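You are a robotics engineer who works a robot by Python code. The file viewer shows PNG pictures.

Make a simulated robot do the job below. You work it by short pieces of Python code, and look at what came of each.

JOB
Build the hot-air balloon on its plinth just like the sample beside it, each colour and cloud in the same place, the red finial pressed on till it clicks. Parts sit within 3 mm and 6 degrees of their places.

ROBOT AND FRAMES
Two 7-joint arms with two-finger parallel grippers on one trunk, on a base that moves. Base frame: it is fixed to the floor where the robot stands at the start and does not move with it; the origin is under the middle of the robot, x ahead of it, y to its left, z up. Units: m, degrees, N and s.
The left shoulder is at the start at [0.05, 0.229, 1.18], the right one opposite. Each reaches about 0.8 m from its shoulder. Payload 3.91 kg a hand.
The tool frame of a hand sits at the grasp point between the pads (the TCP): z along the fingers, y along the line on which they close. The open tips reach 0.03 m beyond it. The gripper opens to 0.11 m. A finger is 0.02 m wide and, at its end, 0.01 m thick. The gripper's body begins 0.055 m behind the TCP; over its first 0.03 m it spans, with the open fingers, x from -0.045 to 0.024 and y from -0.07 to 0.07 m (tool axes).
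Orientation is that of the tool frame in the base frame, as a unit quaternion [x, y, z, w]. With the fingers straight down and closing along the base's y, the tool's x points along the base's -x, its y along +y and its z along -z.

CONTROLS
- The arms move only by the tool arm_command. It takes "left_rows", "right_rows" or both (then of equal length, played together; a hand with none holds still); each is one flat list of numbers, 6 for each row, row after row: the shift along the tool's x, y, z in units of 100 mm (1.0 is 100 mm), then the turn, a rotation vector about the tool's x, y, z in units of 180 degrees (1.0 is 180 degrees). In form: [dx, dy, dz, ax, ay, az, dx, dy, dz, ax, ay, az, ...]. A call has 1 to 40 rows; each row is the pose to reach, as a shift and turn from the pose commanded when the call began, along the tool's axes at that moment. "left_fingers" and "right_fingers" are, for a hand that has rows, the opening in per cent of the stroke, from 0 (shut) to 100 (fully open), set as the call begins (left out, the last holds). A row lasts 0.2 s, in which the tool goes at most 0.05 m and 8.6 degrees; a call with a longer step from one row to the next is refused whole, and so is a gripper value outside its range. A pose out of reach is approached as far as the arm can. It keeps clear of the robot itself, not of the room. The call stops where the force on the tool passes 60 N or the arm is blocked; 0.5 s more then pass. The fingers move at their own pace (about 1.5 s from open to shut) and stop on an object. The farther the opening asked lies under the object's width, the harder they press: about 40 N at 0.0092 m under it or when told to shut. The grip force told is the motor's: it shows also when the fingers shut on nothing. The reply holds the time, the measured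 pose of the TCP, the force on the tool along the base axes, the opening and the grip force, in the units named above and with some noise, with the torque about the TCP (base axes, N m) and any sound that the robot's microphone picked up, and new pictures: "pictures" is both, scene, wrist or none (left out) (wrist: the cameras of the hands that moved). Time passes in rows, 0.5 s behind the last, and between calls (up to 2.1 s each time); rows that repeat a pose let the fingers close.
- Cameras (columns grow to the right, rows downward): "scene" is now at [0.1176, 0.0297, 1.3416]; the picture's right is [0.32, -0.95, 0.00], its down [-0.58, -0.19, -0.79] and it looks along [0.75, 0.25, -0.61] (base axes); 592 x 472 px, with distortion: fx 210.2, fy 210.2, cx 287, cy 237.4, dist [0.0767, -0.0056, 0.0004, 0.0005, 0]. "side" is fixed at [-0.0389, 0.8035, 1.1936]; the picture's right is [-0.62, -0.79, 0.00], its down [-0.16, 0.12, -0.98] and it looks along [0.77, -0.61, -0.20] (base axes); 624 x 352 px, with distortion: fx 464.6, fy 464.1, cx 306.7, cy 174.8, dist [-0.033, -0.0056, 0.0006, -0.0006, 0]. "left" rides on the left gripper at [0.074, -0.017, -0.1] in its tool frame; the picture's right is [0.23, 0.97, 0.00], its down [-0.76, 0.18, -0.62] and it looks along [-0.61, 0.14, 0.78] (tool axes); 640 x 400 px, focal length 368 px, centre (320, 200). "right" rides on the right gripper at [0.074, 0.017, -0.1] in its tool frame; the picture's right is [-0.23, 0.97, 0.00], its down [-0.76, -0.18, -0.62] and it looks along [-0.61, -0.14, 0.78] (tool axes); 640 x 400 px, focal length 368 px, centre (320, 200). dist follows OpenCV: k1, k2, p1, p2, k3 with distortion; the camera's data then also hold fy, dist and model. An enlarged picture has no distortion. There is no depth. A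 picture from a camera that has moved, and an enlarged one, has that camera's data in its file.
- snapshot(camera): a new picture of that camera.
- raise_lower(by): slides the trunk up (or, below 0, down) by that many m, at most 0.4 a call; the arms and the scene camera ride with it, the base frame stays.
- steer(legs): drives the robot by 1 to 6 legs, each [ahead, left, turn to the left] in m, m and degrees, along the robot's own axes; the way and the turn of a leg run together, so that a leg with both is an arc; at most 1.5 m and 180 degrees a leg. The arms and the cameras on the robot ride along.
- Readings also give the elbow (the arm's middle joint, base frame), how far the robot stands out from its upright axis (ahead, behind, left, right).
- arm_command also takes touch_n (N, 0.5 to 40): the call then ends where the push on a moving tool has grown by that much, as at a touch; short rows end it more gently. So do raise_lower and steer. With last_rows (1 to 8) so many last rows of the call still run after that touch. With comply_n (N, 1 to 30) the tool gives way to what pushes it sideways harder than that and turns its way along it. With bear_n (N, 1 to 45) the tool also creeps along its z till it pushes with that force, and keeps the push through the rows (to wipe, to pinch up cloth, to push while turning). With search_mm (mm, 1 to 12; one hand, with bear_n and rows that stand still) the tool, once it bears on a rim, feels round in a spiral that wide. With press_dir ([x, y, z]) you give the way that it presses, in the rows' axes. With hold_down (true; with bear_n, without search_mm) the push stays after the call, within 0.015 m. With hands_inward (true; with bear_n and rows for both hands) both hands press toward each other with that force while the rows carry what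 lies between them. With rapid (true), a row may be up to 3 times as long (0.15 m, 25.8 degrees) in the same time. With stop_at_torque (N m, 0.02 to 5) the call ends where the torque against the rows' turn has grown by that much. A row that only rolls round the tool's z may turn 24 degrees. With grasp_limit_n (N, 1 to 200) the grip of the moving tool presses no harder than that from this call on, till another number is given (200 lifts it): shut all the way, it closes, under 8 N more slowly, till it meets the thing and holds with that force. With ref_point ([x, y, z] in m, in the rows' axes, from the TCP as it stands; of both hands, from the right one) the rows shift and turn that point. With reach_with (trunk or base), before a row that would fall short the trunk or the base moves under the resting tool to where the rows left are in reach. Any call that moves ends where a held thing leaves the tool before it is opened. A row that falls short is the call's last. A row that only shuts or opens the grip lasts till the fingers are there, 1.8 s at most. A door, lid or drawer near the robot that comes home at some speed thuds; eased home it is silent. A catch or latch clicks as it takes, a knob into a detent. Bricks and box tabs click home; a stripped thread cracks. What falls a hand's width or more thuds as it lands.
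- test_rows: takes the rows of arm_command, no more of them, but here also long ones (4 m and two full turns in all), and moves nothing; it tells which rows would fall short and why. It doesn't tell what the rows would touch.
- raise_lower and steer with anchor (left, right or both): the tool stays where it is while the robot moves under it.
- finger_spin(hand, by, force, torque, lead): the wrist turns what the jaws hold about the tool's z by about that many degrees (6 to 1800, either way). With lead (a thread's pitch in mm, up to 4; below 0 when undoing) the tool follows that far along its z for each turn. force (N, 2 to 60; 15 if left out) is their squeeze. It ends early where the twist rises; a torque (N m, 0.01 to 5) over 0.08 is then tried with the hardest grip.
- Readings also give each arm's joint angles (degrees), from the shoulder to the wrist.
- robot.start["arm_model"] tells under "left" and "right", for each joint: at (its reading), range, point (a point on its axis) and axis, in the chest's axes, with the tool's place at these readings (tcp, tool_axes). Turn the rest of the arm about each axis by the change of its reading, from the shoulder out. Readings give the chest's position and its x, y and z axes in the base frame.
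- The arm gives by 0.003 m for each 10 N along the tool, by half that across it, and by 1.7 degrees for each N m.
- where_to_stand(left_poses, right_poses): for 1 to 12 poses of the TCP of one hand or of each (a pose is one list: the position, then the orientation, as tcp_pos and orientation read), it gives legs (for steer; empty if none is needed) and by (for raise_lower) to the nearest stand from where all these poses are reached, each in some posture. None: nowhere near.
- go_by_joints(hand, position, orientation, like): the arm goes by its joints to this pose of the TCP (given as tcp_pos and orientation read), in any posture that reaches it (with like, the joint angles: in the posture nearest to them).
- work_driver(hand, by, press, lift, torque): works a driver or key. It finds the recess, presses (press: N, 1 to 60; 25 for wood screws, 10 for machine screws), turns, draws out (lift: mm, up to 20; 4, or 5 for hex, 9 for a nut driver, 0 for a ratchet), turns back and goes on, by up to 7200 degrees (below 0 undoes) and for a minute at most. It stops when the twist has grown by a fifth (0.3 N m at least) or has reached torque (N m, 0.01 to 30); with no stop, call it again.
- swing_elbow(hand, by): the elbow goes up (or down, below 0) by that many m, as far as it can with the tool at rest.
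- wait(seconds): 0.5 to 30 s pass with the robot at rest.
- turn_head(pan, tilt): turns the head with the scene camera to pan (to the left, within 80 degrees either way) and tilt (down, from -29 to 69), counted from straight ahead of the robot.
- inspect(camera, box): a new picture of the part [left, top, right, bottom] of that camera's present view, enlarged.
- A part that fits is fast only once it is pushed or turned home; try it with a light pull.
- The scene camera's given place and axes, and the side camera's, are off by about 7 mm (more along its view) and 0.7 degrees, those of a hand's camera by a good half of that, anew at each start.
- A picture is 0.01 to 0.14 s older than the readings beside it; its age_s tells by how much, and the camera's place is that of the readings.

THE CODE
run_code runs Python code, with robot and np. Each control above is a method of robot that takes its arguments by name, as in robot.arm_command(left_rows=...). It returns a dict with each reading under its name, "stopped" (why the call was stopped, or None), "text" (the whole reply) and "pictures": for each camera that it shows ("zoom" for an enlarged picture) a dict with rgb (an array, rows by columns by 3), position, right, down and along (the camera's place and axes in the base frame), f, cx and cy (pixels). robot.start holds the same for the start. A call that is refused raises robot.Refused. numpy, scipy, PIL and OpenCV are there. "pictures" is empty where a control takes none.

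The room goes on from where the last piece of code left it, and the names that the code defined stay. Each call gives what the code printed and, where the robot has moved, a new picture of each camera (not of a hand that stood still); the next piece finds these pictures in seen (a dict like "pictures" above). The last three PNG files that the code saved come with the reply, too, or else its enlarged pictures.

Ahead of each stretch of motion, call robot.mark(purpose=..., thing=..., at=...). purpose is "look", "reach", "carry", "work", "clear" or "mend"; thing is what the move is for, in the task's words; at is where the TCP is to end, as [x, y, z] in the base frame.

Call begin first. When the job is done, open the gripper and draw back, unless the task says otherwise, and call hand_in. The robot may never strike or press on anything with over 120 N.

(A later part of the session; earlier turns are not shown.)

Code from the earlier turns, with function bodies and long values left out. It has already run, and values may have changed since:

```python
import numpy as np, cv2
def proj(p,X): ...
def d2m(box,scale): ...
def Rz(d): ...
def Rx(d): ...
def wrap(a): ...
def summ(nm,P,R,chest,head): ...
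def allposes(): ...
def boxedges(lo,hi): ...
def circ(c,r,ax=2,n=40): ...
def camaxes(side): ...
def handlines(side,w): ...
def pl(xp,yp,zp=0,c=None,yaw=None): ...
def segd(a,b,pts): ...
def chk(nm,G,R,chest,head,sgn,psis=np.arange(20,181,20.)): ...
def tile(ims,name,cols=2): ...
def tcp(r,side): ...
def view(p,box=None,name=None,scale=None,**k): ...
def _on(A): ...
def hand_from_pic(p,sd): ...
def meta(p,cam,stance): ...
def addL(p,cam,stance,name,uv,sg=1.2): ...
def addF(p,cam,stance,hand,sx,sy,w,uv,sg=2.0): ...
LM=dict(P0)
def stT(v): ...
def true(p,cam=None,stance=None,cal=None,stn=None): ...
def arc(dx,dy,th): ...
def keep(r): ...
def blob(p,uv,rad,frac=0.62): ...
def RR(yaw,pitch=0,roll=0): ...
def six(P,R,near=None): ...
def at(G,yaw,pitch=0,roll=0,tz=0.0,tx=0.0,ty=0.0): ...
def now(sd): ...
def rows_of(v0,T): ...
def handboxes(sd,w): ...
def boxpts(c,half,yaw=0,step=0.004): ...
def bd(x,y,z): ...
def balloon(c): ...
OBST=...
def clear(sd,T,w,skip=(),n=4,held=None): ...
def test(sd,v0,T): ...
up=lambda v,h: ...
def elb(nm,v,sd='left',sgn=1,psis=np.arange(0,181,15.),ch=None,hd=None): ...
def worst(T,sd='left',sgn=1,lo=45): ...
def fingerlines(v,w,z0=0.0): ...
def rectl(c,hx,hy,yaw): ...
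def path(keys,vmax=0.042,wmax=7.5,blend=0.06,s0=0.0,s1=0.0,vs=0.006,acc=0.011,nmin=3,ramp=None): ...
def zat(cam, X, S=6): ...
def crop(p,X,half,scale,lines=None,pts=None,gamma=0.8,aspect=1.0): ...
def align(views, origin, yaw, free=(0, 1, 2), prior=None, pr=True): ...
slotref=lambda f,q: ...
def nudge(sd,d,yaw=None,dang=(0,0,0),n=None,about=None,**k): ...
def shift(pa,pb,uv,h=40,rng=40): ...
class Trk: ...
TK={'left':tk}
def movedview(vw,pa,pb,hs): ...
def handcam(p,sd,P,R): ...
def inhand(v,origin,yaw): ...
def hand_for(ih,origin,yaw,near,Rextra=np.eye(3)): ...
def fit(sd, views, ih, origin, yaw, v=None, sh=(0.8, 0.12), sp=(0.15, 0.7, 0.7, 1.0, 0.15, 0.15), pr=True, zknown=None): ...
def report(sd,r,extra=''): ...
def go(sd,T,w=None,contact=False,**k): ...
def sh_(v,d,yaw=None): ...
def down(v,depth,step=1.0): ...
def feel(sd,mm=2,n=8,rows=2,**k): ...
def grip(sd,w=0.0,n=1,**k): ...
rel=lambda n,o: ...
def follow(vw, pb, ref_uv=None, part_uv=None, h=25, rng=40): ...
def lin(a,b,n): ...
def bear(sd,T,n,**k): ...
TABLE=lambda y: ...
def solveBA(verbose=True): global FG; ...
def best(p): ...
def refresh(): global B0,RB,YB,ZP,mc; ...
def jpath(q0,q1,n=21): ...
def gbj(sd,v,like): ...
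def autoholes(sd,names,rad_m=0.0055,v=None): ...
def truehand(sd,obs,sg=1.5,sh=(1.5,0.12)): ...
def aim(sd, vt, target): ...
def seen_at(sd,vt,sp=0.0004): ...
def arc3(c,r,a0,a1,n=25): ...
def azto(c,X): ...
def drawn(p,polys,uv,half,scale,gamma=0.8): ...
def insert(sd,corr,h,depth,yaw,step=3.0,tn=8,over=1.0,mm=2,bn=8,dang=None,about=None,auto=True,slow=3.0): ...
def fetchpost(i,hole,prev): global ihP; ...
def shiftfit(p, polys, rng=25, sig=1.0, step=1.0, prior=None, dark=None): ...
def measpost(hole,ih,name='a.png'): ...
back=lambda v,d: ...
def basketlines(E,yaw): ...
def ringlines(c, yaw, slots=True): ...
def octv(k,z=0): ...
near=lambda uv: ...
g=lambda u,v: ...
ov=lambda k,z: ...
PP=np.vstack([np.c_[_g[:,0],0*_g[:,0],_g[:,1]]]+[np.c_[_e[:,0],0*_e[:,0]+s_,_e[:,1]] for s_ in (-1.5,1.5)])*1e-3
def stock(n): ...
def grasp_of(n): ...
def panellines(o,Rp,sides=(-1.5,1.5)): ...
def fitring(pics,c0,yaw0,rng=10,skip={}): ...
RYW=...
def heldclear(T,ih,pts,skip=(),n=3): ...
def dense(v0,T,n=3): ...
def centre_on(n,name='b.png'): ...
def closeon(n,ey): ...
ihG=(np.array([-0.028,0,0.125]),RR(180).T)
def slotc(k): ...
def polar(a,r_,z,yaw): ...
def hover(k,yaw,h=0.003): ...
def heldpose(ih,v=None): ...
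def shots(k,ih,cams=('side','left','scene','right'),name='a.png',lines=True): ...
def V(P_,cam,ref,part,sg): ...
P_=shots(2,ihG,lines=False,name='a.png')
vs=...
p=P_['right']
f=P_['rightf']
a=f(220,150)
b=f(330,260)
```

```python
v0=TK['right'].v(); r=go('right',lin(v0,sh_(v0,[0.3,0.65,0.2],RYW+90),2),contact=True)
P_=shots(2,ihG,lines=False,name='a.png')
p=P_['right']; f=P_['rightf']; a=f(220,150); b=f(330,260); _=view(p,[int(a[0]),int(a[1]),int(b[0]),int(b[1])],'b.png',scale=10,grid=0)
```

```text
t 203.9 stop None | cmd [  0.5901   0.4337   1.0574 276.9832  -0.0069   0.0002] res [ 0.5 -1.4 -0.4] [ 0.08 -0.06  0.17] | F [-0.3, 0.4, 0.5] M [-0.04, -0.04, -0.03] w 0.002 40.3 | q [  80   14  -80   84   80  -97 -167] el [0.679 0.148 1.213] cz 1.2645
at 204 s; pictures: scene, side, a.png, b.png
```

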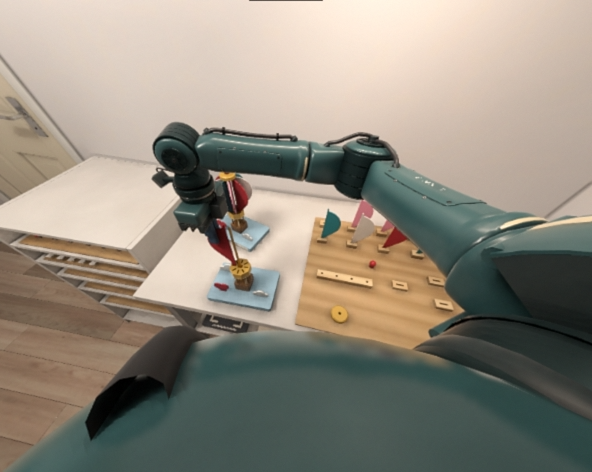

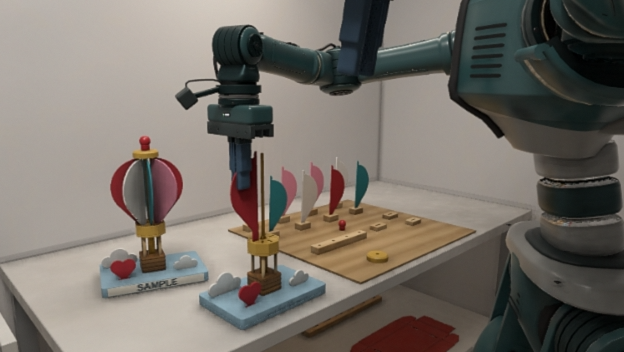

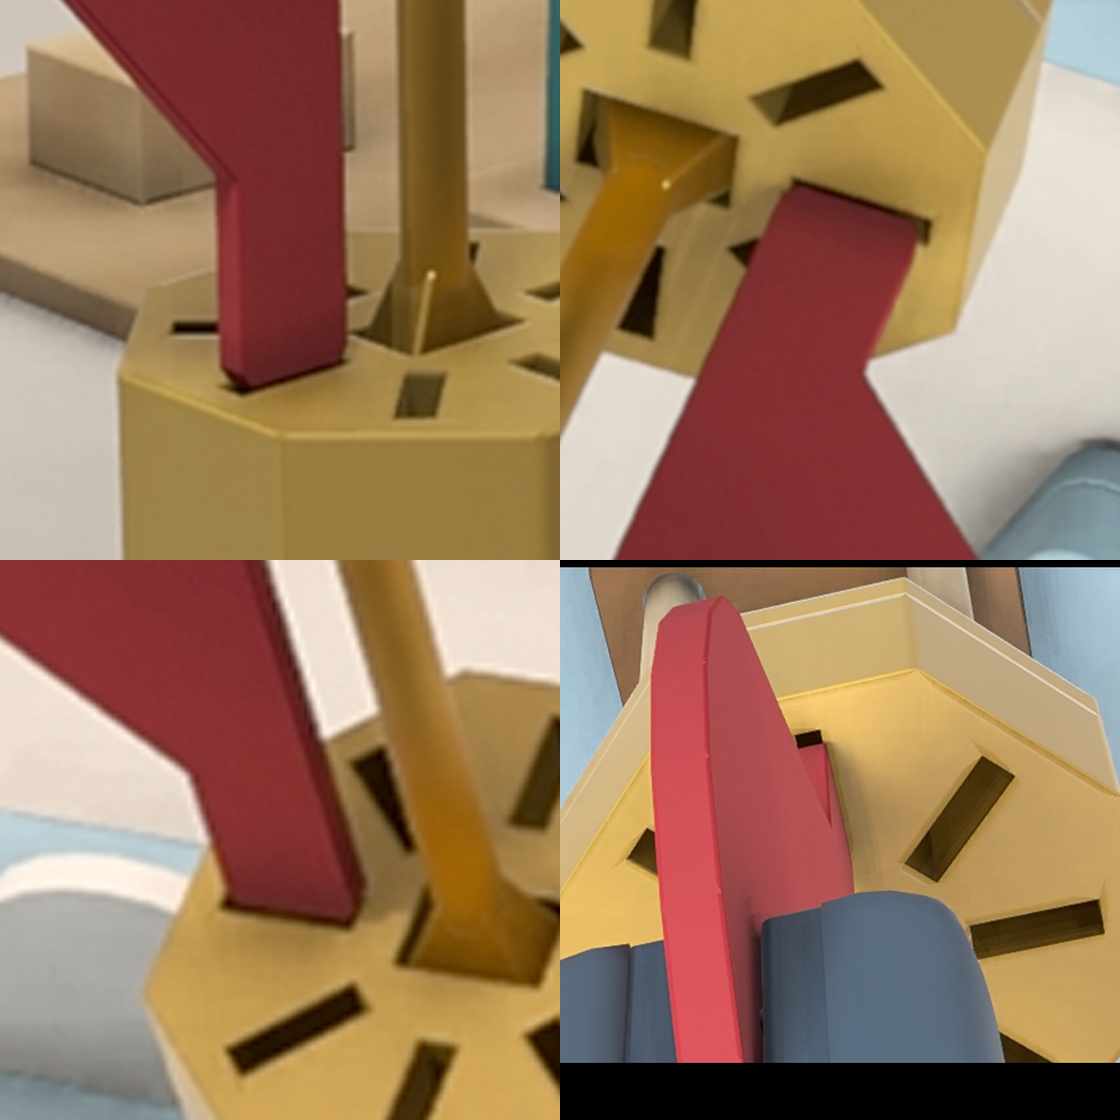

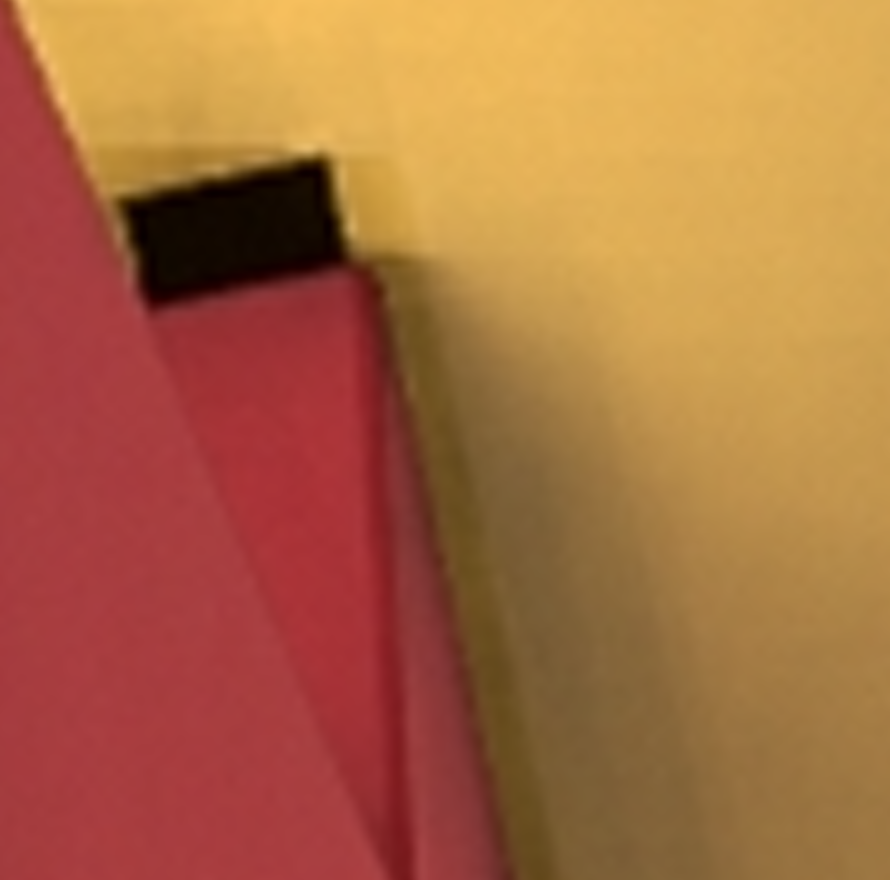

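```python
v0=TK['right'].v(); r=go('right',[sh_(v0,[0,0,0.9],RYW+90),sh_(v0,[0.3,0.3,1.2],RYW+90),sh_(v0,[0.4,0.5,1.0],RYW+90)],contact=True)
P_=shots(2,ihG,lines=False,name='a.png')
p=P_['right']; f=P_['rightf']; a=f(220,150); b=f(330,260); _=view(p,[int(a[0]),int(a[1]),int(b[0]),int(b[1])],'b.png',scale=10,grid=0)
```

```text
t 205.0 stop None | cmd [  0.5895   0.434    1.058  276.9857  -0.0102   0.0011] res [ 0.1 -0.4 -1.5] [ 0.16 -0.02  0.12] | F [0.4, -0.3, -0.6] M [0.01, 0.02, -0.03] w 0.002 39.6 | q [  80   14  -80   84   80  -97 -166] el [0.681 0.149 1.217] cz 1.2645
at 205 s; pictures: scene, side, a.png, b.png
```

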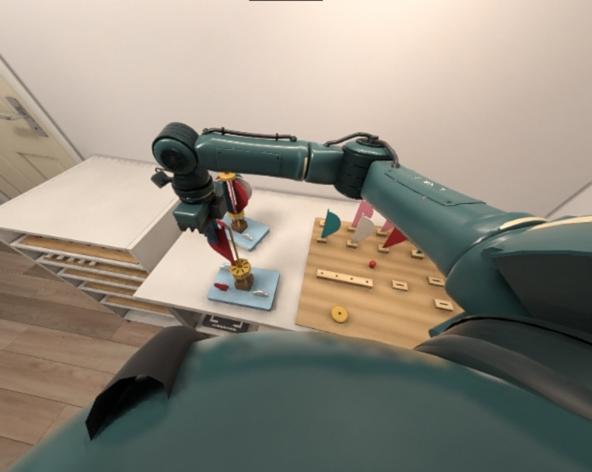

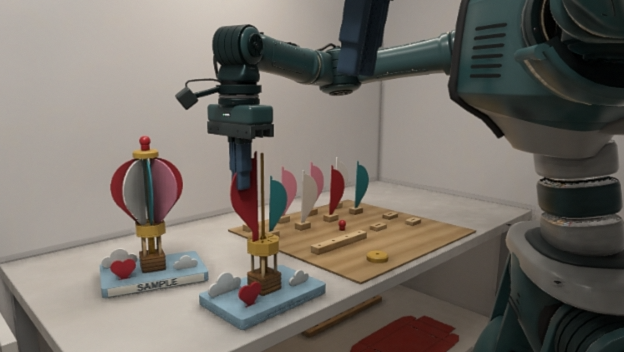

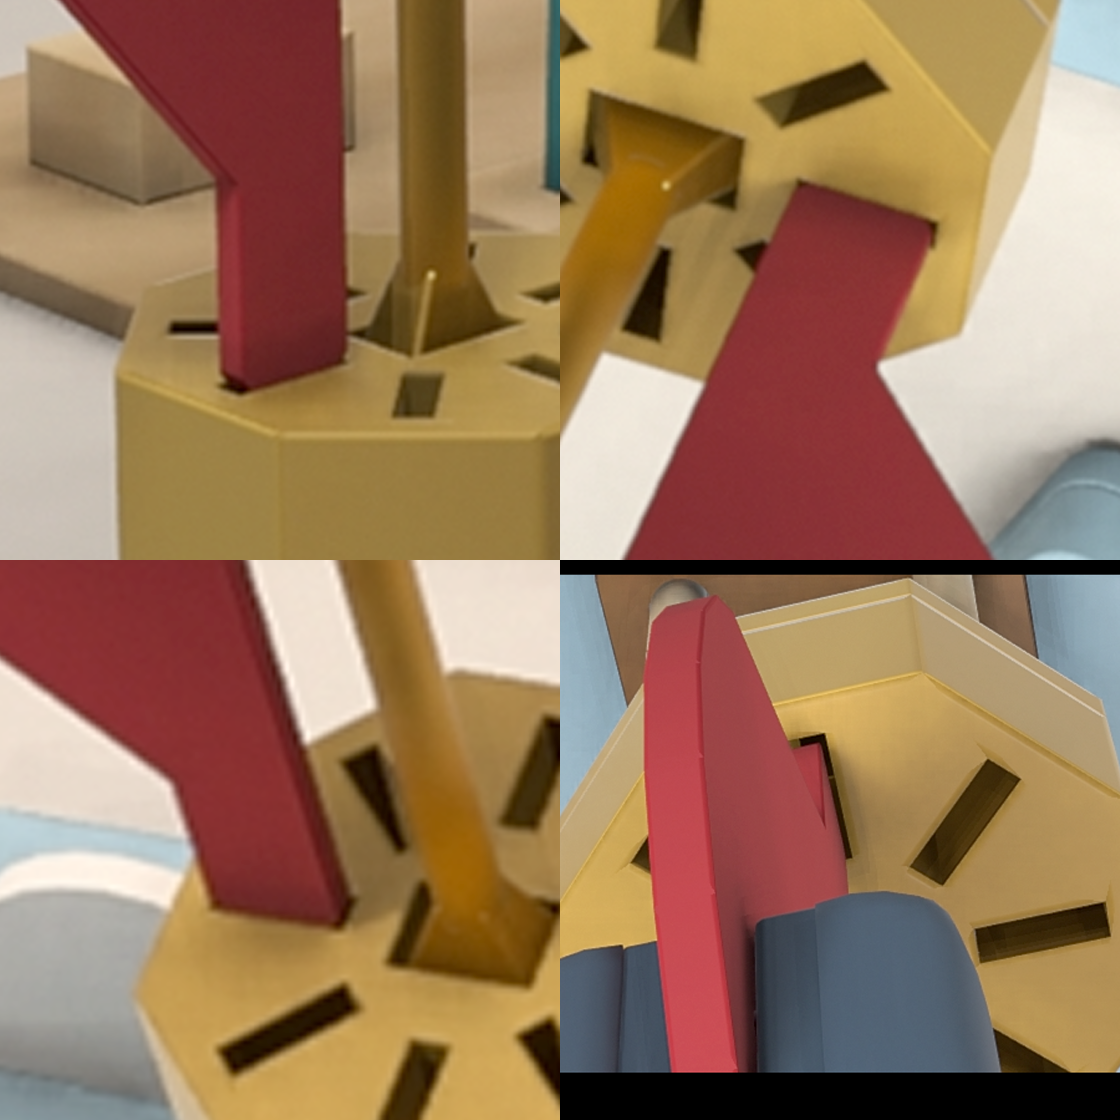

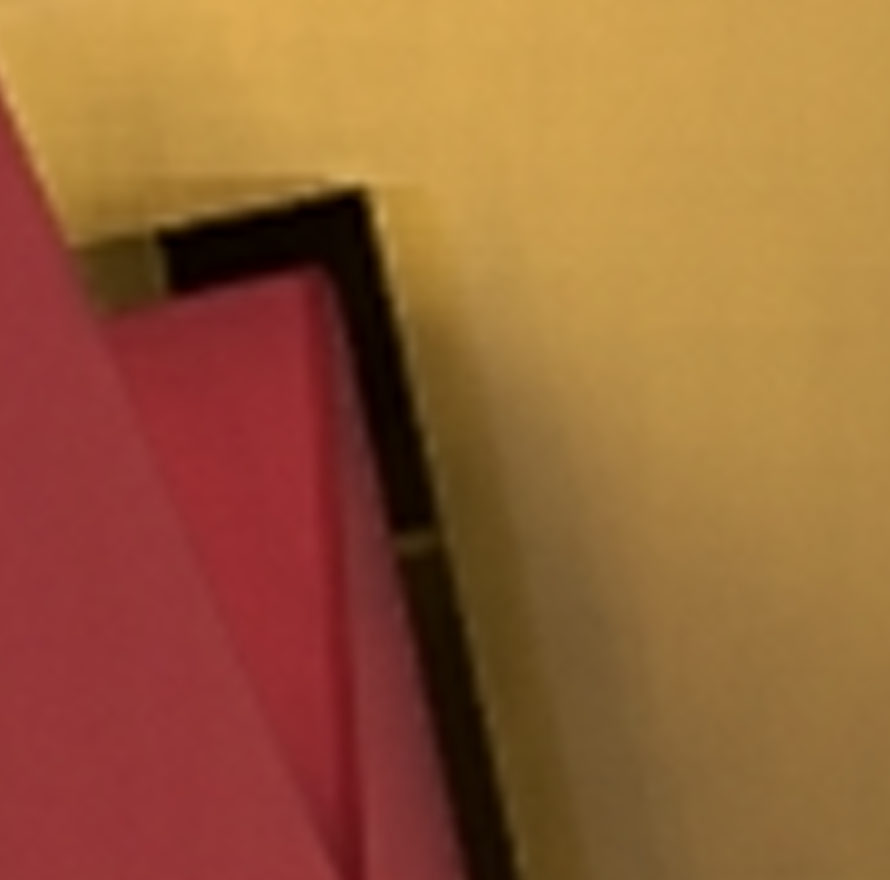

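```python
v0=TK['right'].v(); T=[sh_(v0,[0,-0.1,-1.0],RYW+90),sh_(v0,[0,-0.15,-2.5],RYW+90)]; T+=down(T[-1],13,3.0); T+=down(T[-1],3.0,1.5)
r=go('right',T,touch_n=6,contact=True); print((v0[2]-TK['right'].v()[2])*1e3)
P_=shots(2,ihG,lines=False,name='a.png')
```

```text
t 207.1 stop None | cmd [  0.5897   0.434    1.0396 276.9897  -0.0138  -0.0015] res [-0.  -0.3  0.4] [0.16 0.12 0.19] | F [0.2, -0.1, 0.3] M [-0.01, -0.02, 0.01] w 0.002 40.5 | q [  78   14  -81   84   78  -95 -167] el [0.674 0.146 1.207] cz 1.2646
18.401033653328234
at 207 s; pictures: scene, right, side, a.png
```

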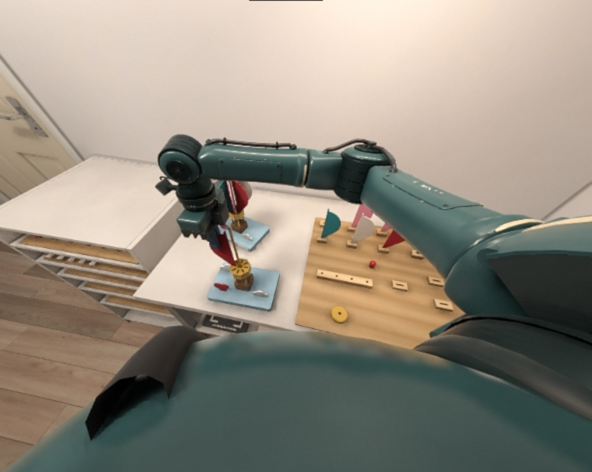

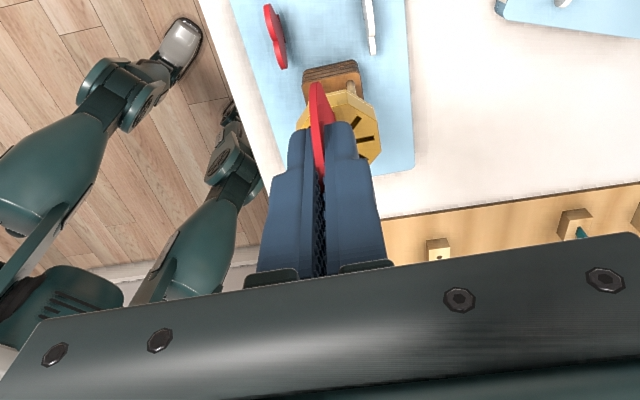

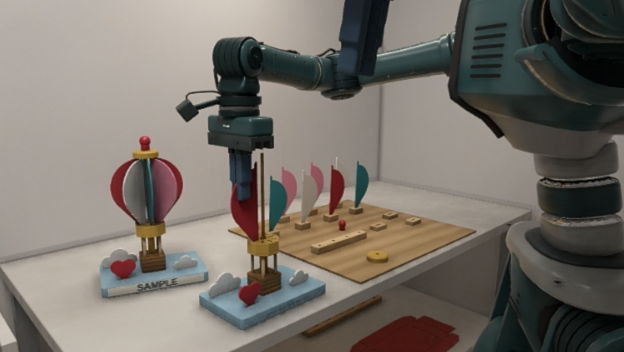

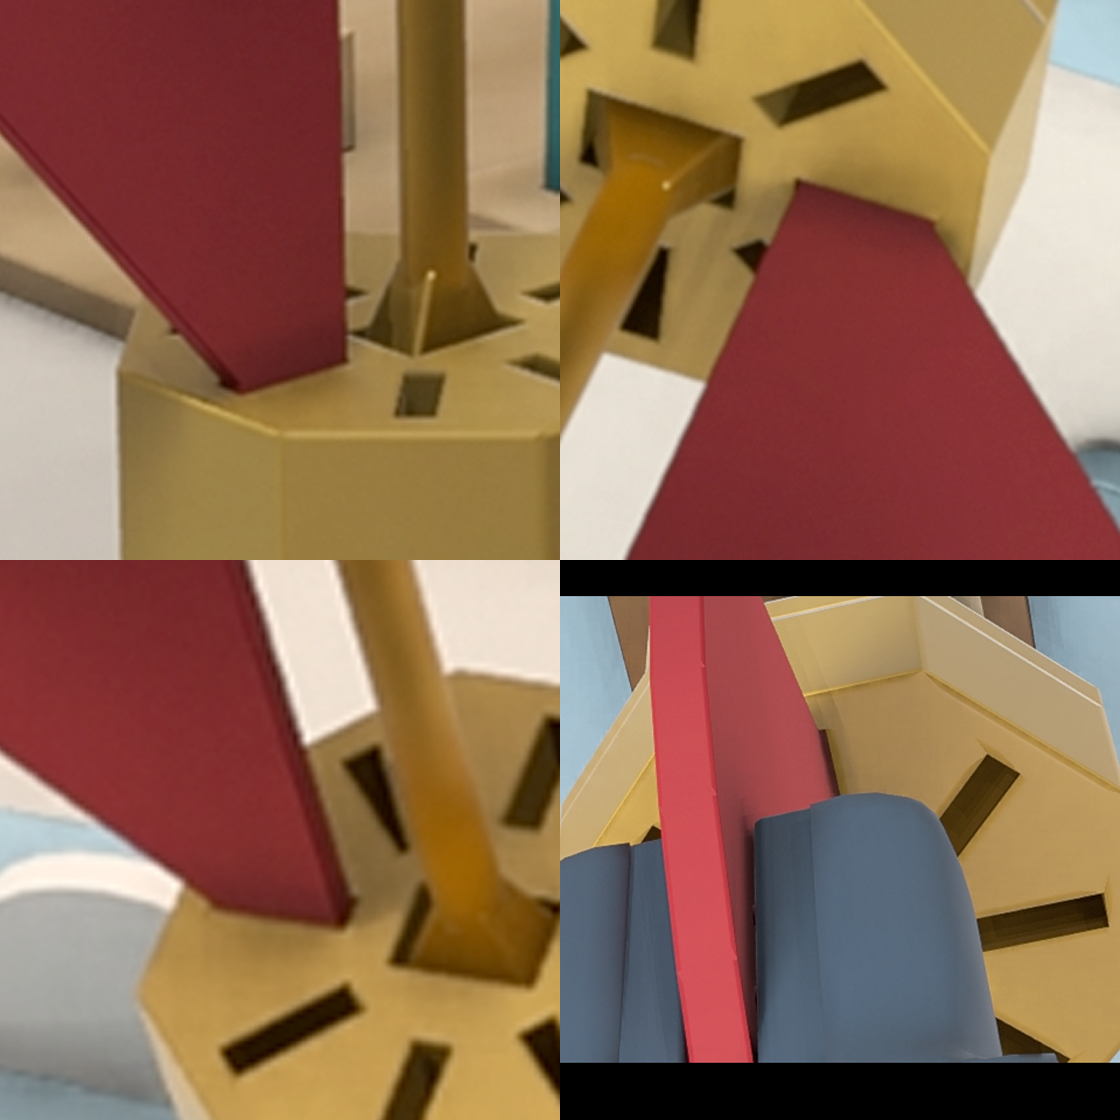

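```python
v0=TK['right'].v(); r=go('right',[sh_(v0,[0.6,0,-0.3],RYW+90),sh_(v0,[0.7,0,-0.8],RYW+90)],touch_n=4,contact=True)
print(list(OBST.keys())); print({k:v for k,v in LM.items() if k.startswith('g')})
P_=shots(2,ihG,lines=False,name='a.png')
```

```text
t 207.7 stop None | cmd [  0.5896   0.4347   1.0388 276.992   -0.0153  -0.0043] res [ 1.2 -2.3  0.1] [0.04 0.11 0.13] | F [-0.3, -0.2, 1.3] M [-0.06, -0.01, 0.0] w 0.002 39.7 | q [  78   14  -81   84   78  -95 -167] el [0.674 0.146 1.207] cz 1.2646
['mast', 'plinth', 'board', 'sample', 'cap', 'fin', 'rack', 'holderh', 'holderb', 'holders', 'gB2', 'gB3', 'gB4', 'gF1', 'gF2', 'gF3', 'gF4', 'bigP', 'heartP', 'smallP', 'basketP', 'postP0', 'postP1', 'postP2', 'postP3', 'hgF1', 'hgF2', 'hgF3', 'hgF4', 'hgB1', 'hgB2', 'hgB3', 'hgB4', 'ringP']
{'gB1': array([0.9297, 0.2077, 0.9778]), 'gF1': array([0.8509, 0.2002, 0.9777]), 'gB2': array([0.9398, 0.1028, 0.9777]), 'gF2': array([0.8612, 0.0956, 0.9778]), 'gB3': array([ 0.9489, -0.0014,  0.9777]), 'gF3': array([ 0.8699, -0.0092,  0.9778]), 'gB4': array([ 0.959 , -0.1059,  0.9778]), 'gF4': array([ 0.8788, -0.1134,  0.9778])}
at 208 s; pictures: scene, side, a.png
```

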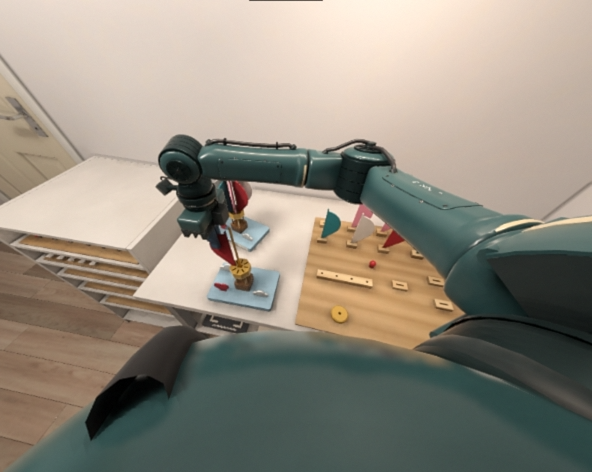

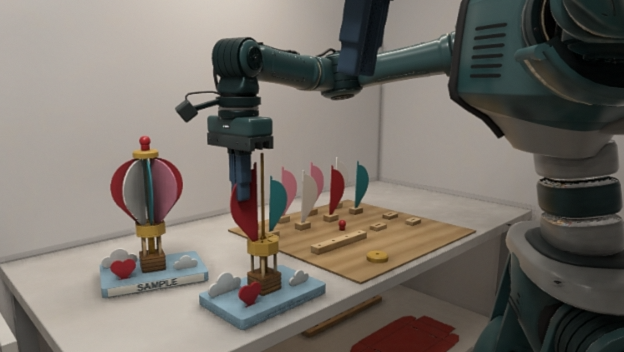

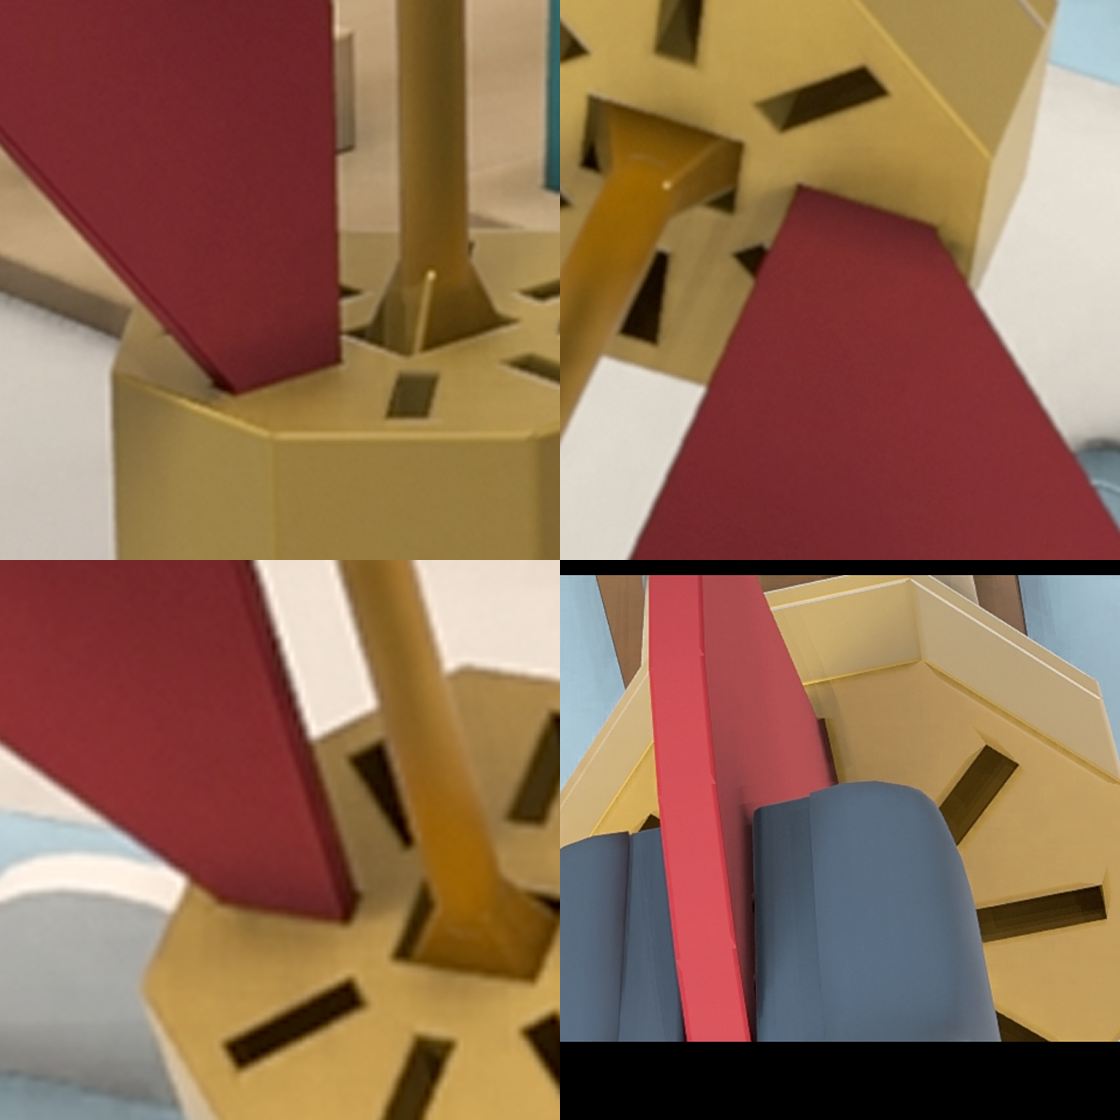

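```python
def addpanel(k): OBST['pan%d'%k]=PP@Rz(RYW+45*k).T+slotc(k)-[0,0,0.018]
addpanel(2)
v0=TK['right'].v(); G=grasp_of('gB2'); print(G.round(4))
a=v0.copy(); a[2]=1.135; b=back(G,0.12)
T1=np.vstack([[v0]*2,path([v0,a,b,G],blend=[0.035,0.06],s0=0.01,s1=0.015,vs=0.009,wmax=8.3,acc=0.014)])
print(len(T1)); print(clear('right',dense(v0,T1),0.014,n=6))
print(test('right',v0,T1[:40]))
pre=zat('side',np.array([0.596,0.40,1.06])); _=view(pre,name='a.png',scale=1.5,grid=0)
```

```text
[ 0.9429  0.0726  0.9513 95.2539  2.      0.    ]
33
['pan2-tip 4', 'gB2-tip 5', 'mast-tip 21', 'gF2-rail 39', 'gB3-rail 54', 'gF3-rail 59']
every row is in reach
at 208 s; pictures: scene, side, a.png
```

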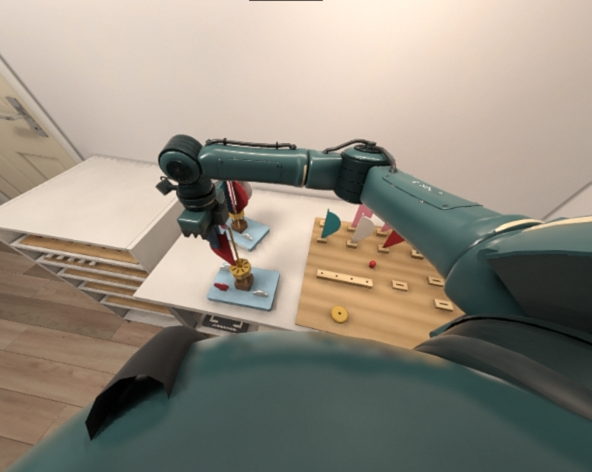

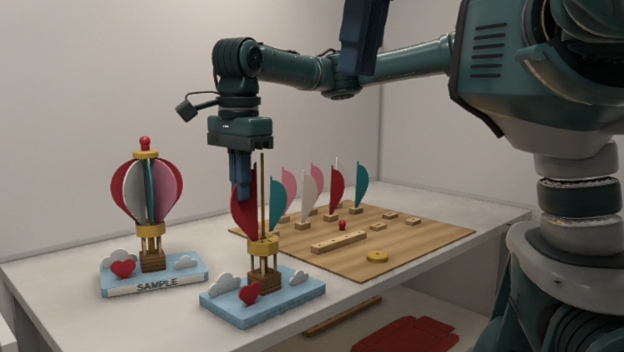

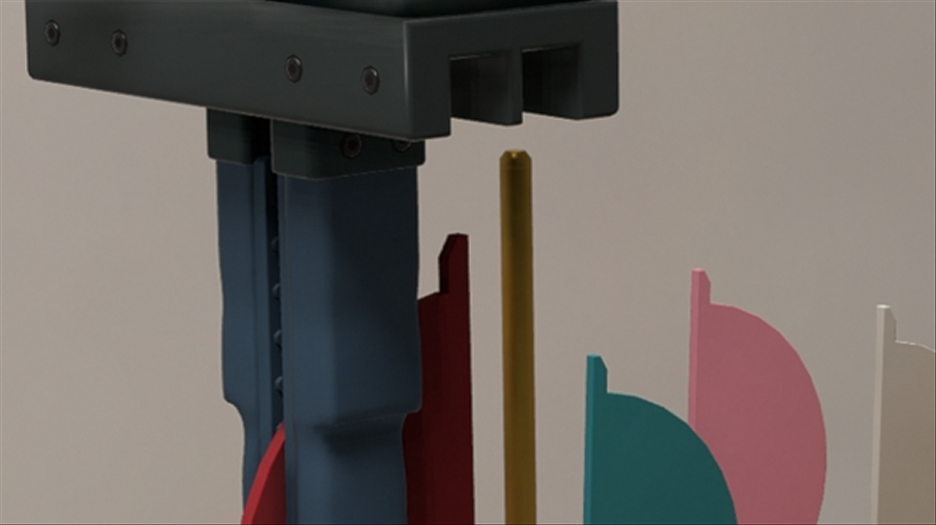

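```python
robot.mark(purpose='clear',thing='red panel',at=[float(x) for x in a[:3]])
n1=int(np.argmax(T1[:,2]>1.115))
r=go('right',[v0]*2,w=0.014)
post=zat('side',np.array([0.596,0.40,1.06])); _=view(post,name='a.png',scale=1.5,grid=0)
assert r['right_grip_width']>0.011
robot.mark(purpose='reach',thing='pink panel',at=[float(x) for x in G[:3]])
r=go('right',T1[2:],touch_n=None) if False else go('right',T1[2:])
ey,ex=centre_on('gB2'); print(ey,ex)
post2=zat('side',np.array([0.596,0.40,1.06])); _=view(post2,name='c.png',scale=1.5,grid=0)
```

```text
t 208.5 stop None | cmd [  0.5896   0.4347   1.0388 276.992   -0.0153  -0.0043]  | F [0.2, 0.3, 0.5] M [-0.03, 0.0, -0.01] w 0.014 0.1 | q [  78   14  -81   84   78  -95 -167] el [0.674 0.146 1.207] cz 1.2645
t 215.1 stop None | cmd [ 0.9429  0.0725  0.9508 95.2476  2.0046  0.0062] res [ 0.7 -2.  -0.9] [ 0.13  0.23 -0.14] | F [0.3, 0.6, -0.2] M [-0.02, 0.02, -0.03] w 0.014 0.0 | q [ 66  62 -76  60  86 -78 -56] el [ 0.705 -0.107  1.199] cz 1.2623
panel off: across 0.27, along -2.20 mm, q 0.93
0.2687550678451001 -2.197007833784289
at 215 s; pictures: scene, right, side, a.png, b.png, c.png
```

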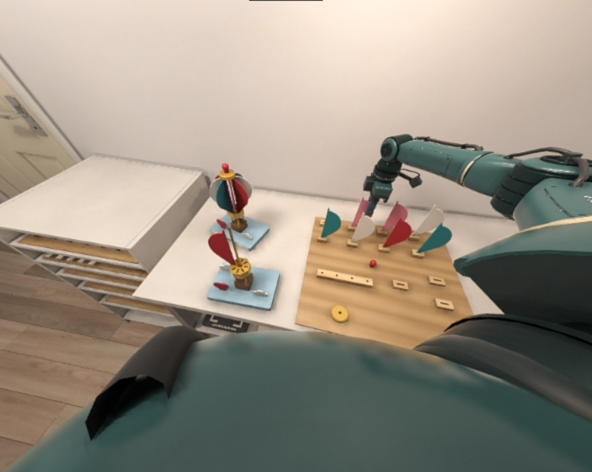

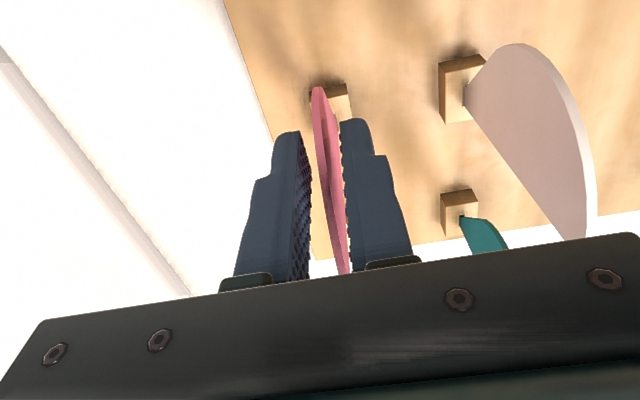

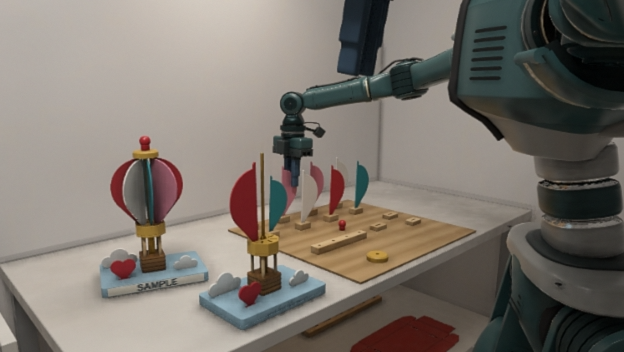

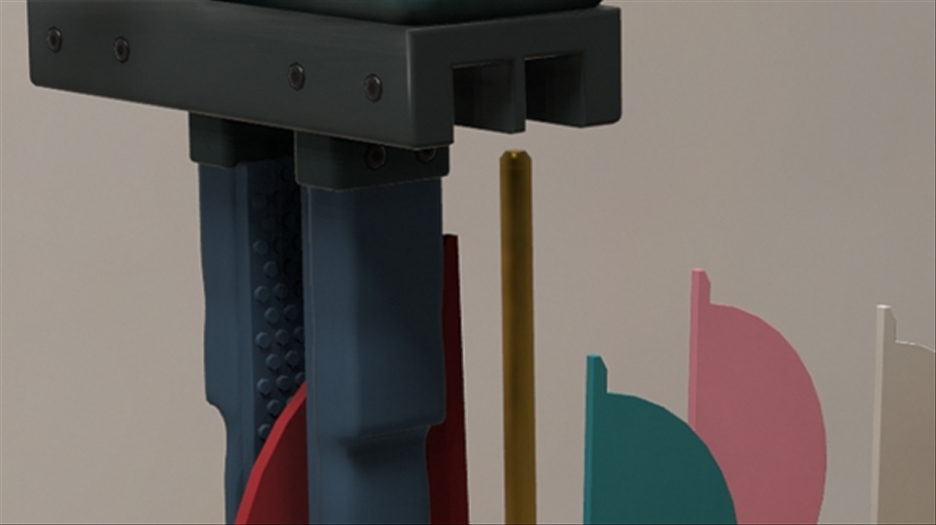

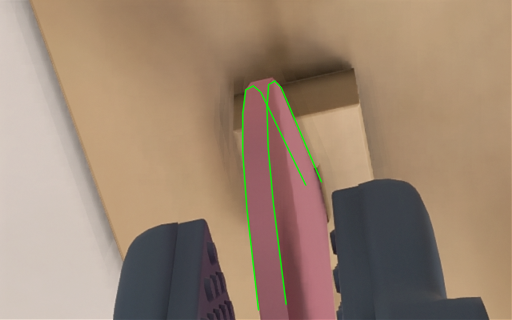

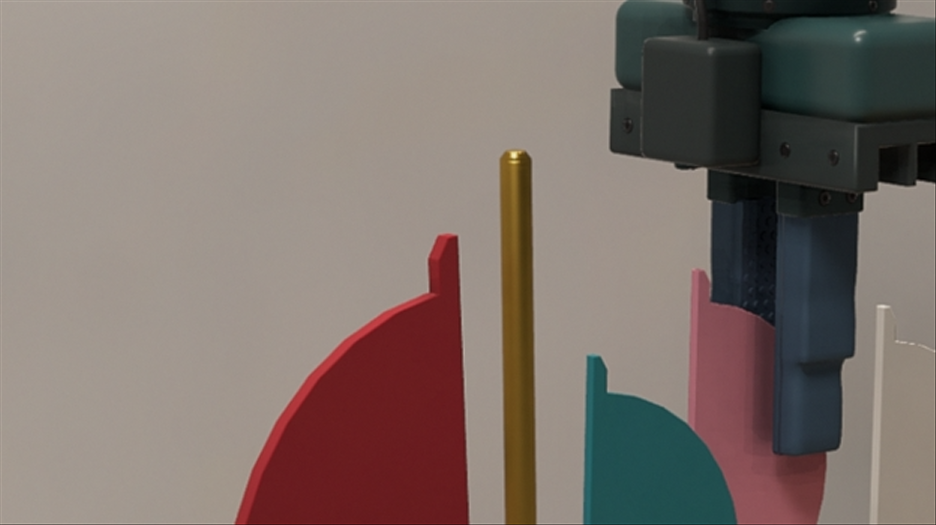

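```python
r=closeon('gB2',ey)
def plan_carry(k,yaw,via=(),lift=0.165,h=0.0025,out=0.02,hi=0.03,bl=None):
    v0=TK['right'].v(); H=hover(k,yaw,h); d=RYW+45*k
    pre=sh_(H,[out*1e3,0,hi*1e3],d); pre2=sh_(H,[0,0,8],d)
    keys=[v0,back(v0,lift)]+[np.array(x,float) for x in via]+[pre,pre2,H]
    T=path(keys,blend=bl or [0.04]+[0.06]*len(via)+[0.03,0.006],s0=0.012,s1=0.008,vs=0.006,wmax=8.3,acc=0.014)
    D=dense(v0,T); print(len(T),clear('right',D,0.003,n=5),heldclear(D[6:],ihG,PP,n=6)); print(test('right',v0,T[:40])); return T
T=plan_carry(1,232,via=[[0.76,0.26,1.125,175,0,0]])
```

```text
t 215.6 stop None | cmd [ 0.9429  0.0725  0.9508 95.2476  2.0046  0.0062]  | F [-0.4, -0.6, 0.6] M [0.03, 0.04, -0.01] w 0.0021 39.1 | q [ 66  62 -76  60  86 -78 -56] el [ 0.705 -0.107  1.199] cz 1.2623
27 ['pan2-tip 14', 'mast-tip 32', 'gF2-rail 40', 'gB3-rail 54', 'gF3-rail 60'] ['hgB2 1', 'ringP 4', 'pan2 6', 'mast 7', 'board 18', 'postP0 24']
every row is in reach
at 216 s; pictures: scene, right, side
```

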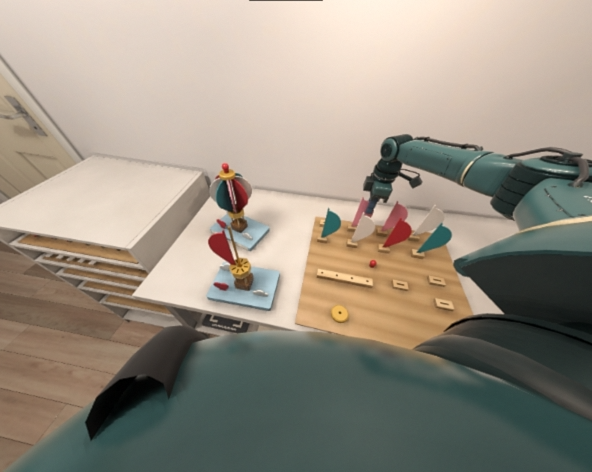

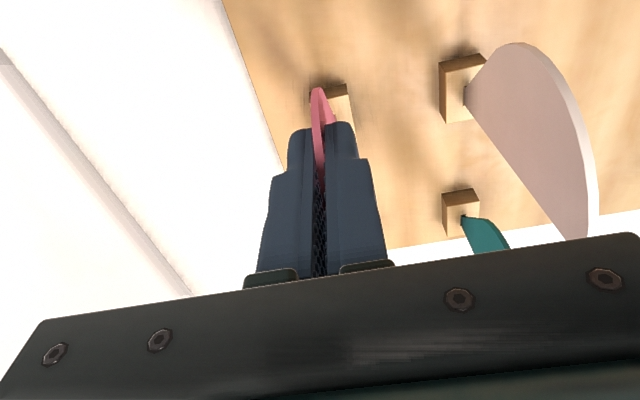

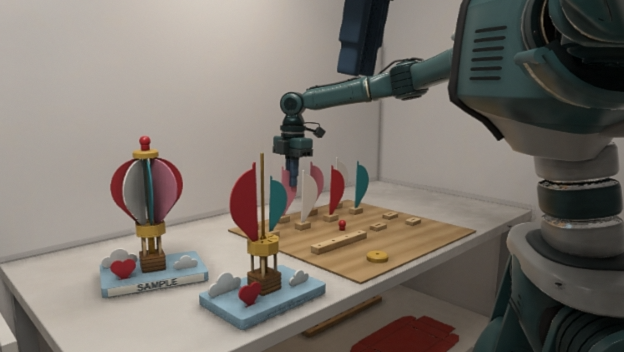

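```python
robot.mark(purpose='carry',thing='pink panel',at=[float(x) for x in T[-1][:3]-[0,0,0.0205]])
r=go('right',T)
def looks(k,ih=None):
    global P_
    ih=ih or ihG; shots(k,ih,lines=True,name='b.png'); P_=shots(k,ih,lines=False,name='a.png')
looks(1)
```

```text
t 221.5 stop None | cmd [  0.6243   0.4241   1.0595 231.9843   0.0001  -0.0031] res [-0.1 -1.2  1.1] [0.   0.08 0.02] | F [0.4, -0.1, -1.0] M [0.01, -0.01, 0.01] w 0.0019 40.3 | q [  81   18  -80   83   81  -96 -126] el [0.689 0.134 1.223] cz 1.2645
at 221 s; pictures: scene, right, side, b.png, a.png
```

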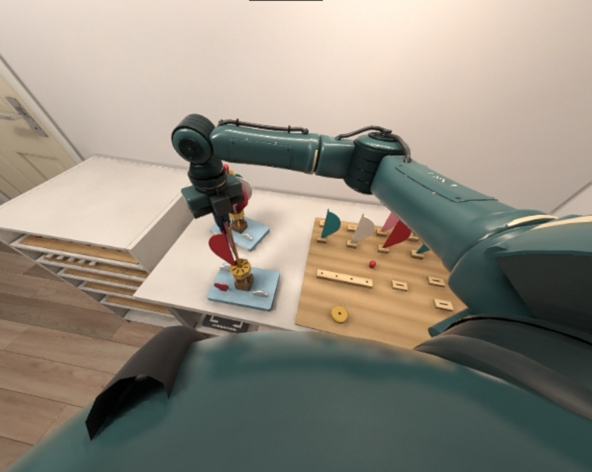

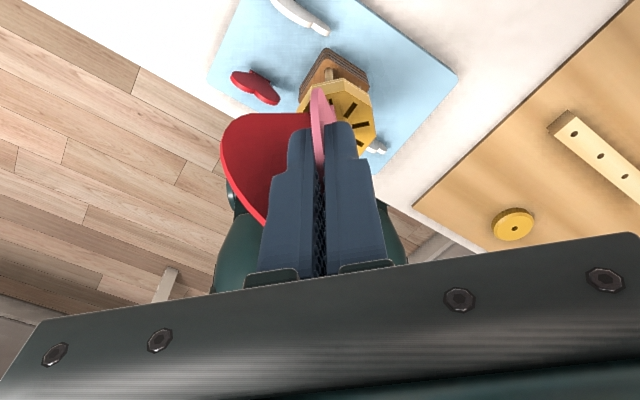

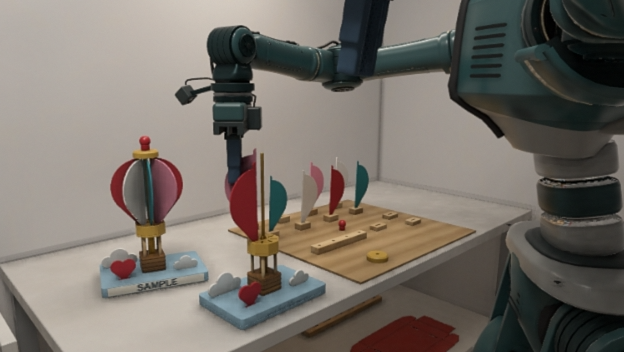

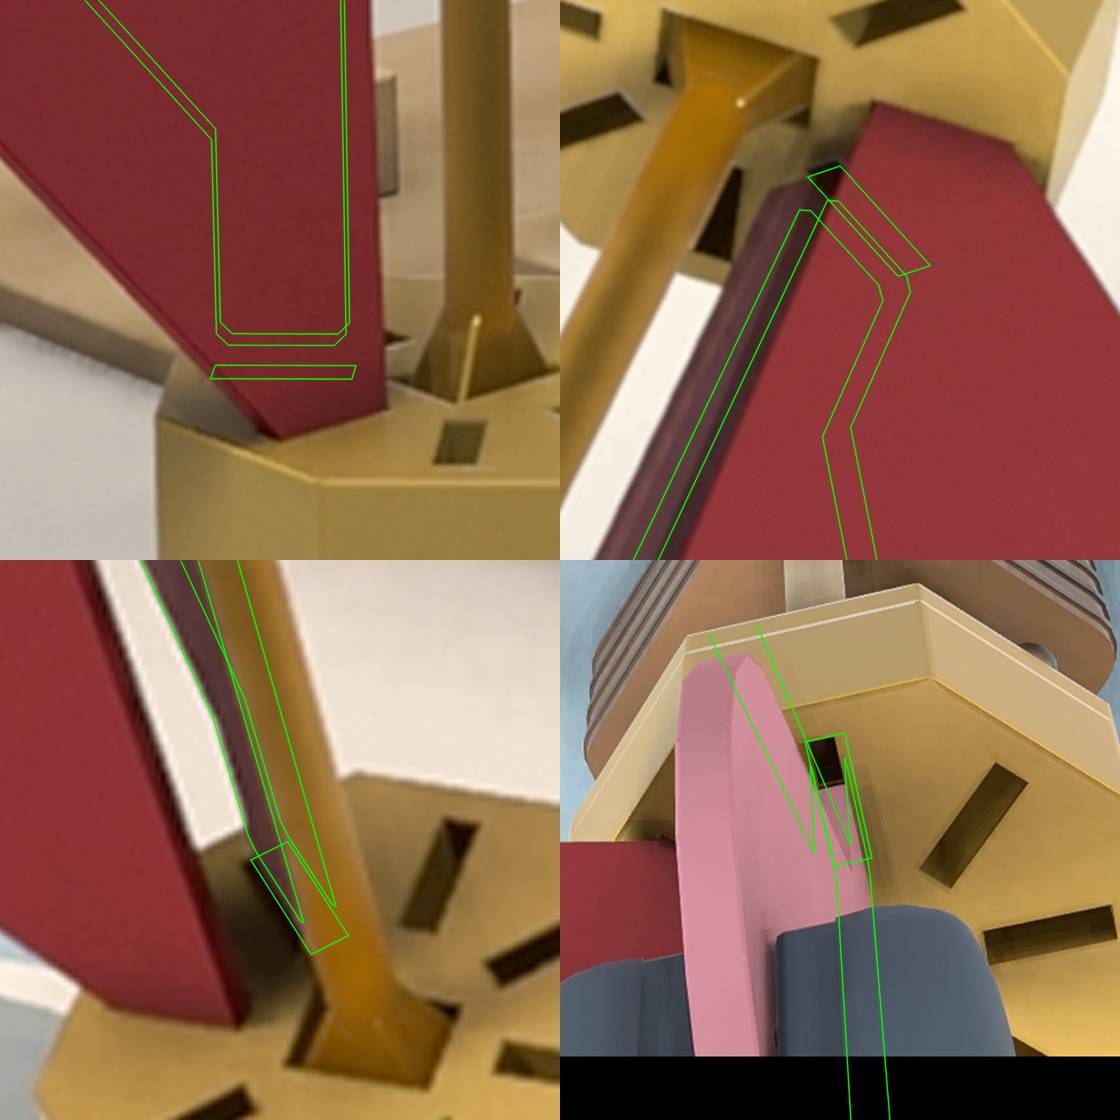

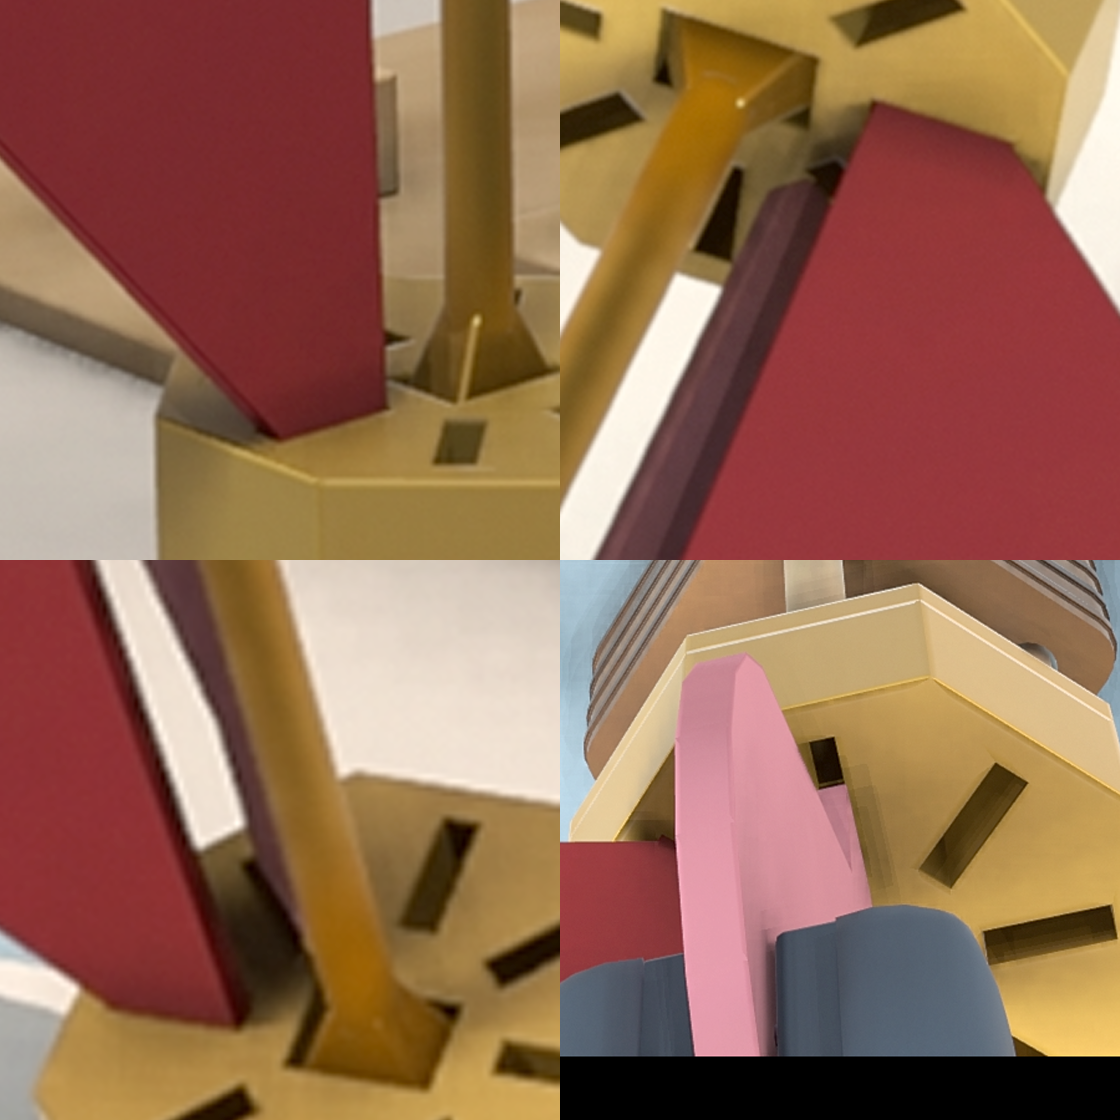

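```python
def tabview(k,name='b.png',half=7.0):
    global TV
    v=TK['right'].v(); X=slotc(k)+Rz(RYW+45*k)@np.array([0.003,0,0]); p=zat('right',X); c=handcam(p,'right',v[:3],RR(*v[3:]))
    ppm=p['f']/((X-c['position'])@c['along'])*1e-3; hf=int(half*ppm); u=proj(c,X)[0]; box=[int(u[0]-hf),int(u[1]-hf),int(u[0]+hf),int(u[1]+hf)]; scl=900/(2*hf)
    view(p,box,name,scale=scl,gamma=0.8,grid=0); TV=(p,d2m(box,scl))
def tabfit(k,sc,tc,ih=None,sedge=(),tedge=(),extra=(),**kw):
    p,f=TV; g=lambda uv:np.array(f(*uv))
    ref=[((6,-1.75,0),g(sc))]+[([(6,-1.75,0),(-6,-1.75,0)],g(u)) for u in sedge]; part=[((5.5,-1.5,1),g(tc))]+[([(5.5,-1.5,1),(-5.5,-1.5,1)],g(u)) for u in tedge]
    return fit('right',[(p,ref,part,0.7)]+list(extra),ih or ihG,slotc(k),RYW+45*k,sp=kw.pop('sp',(2,0.3,0.5,0.3,0.5,0.5)),**kw)
tabview(1)
```

```text
at 221 s; pictures: b.png
```

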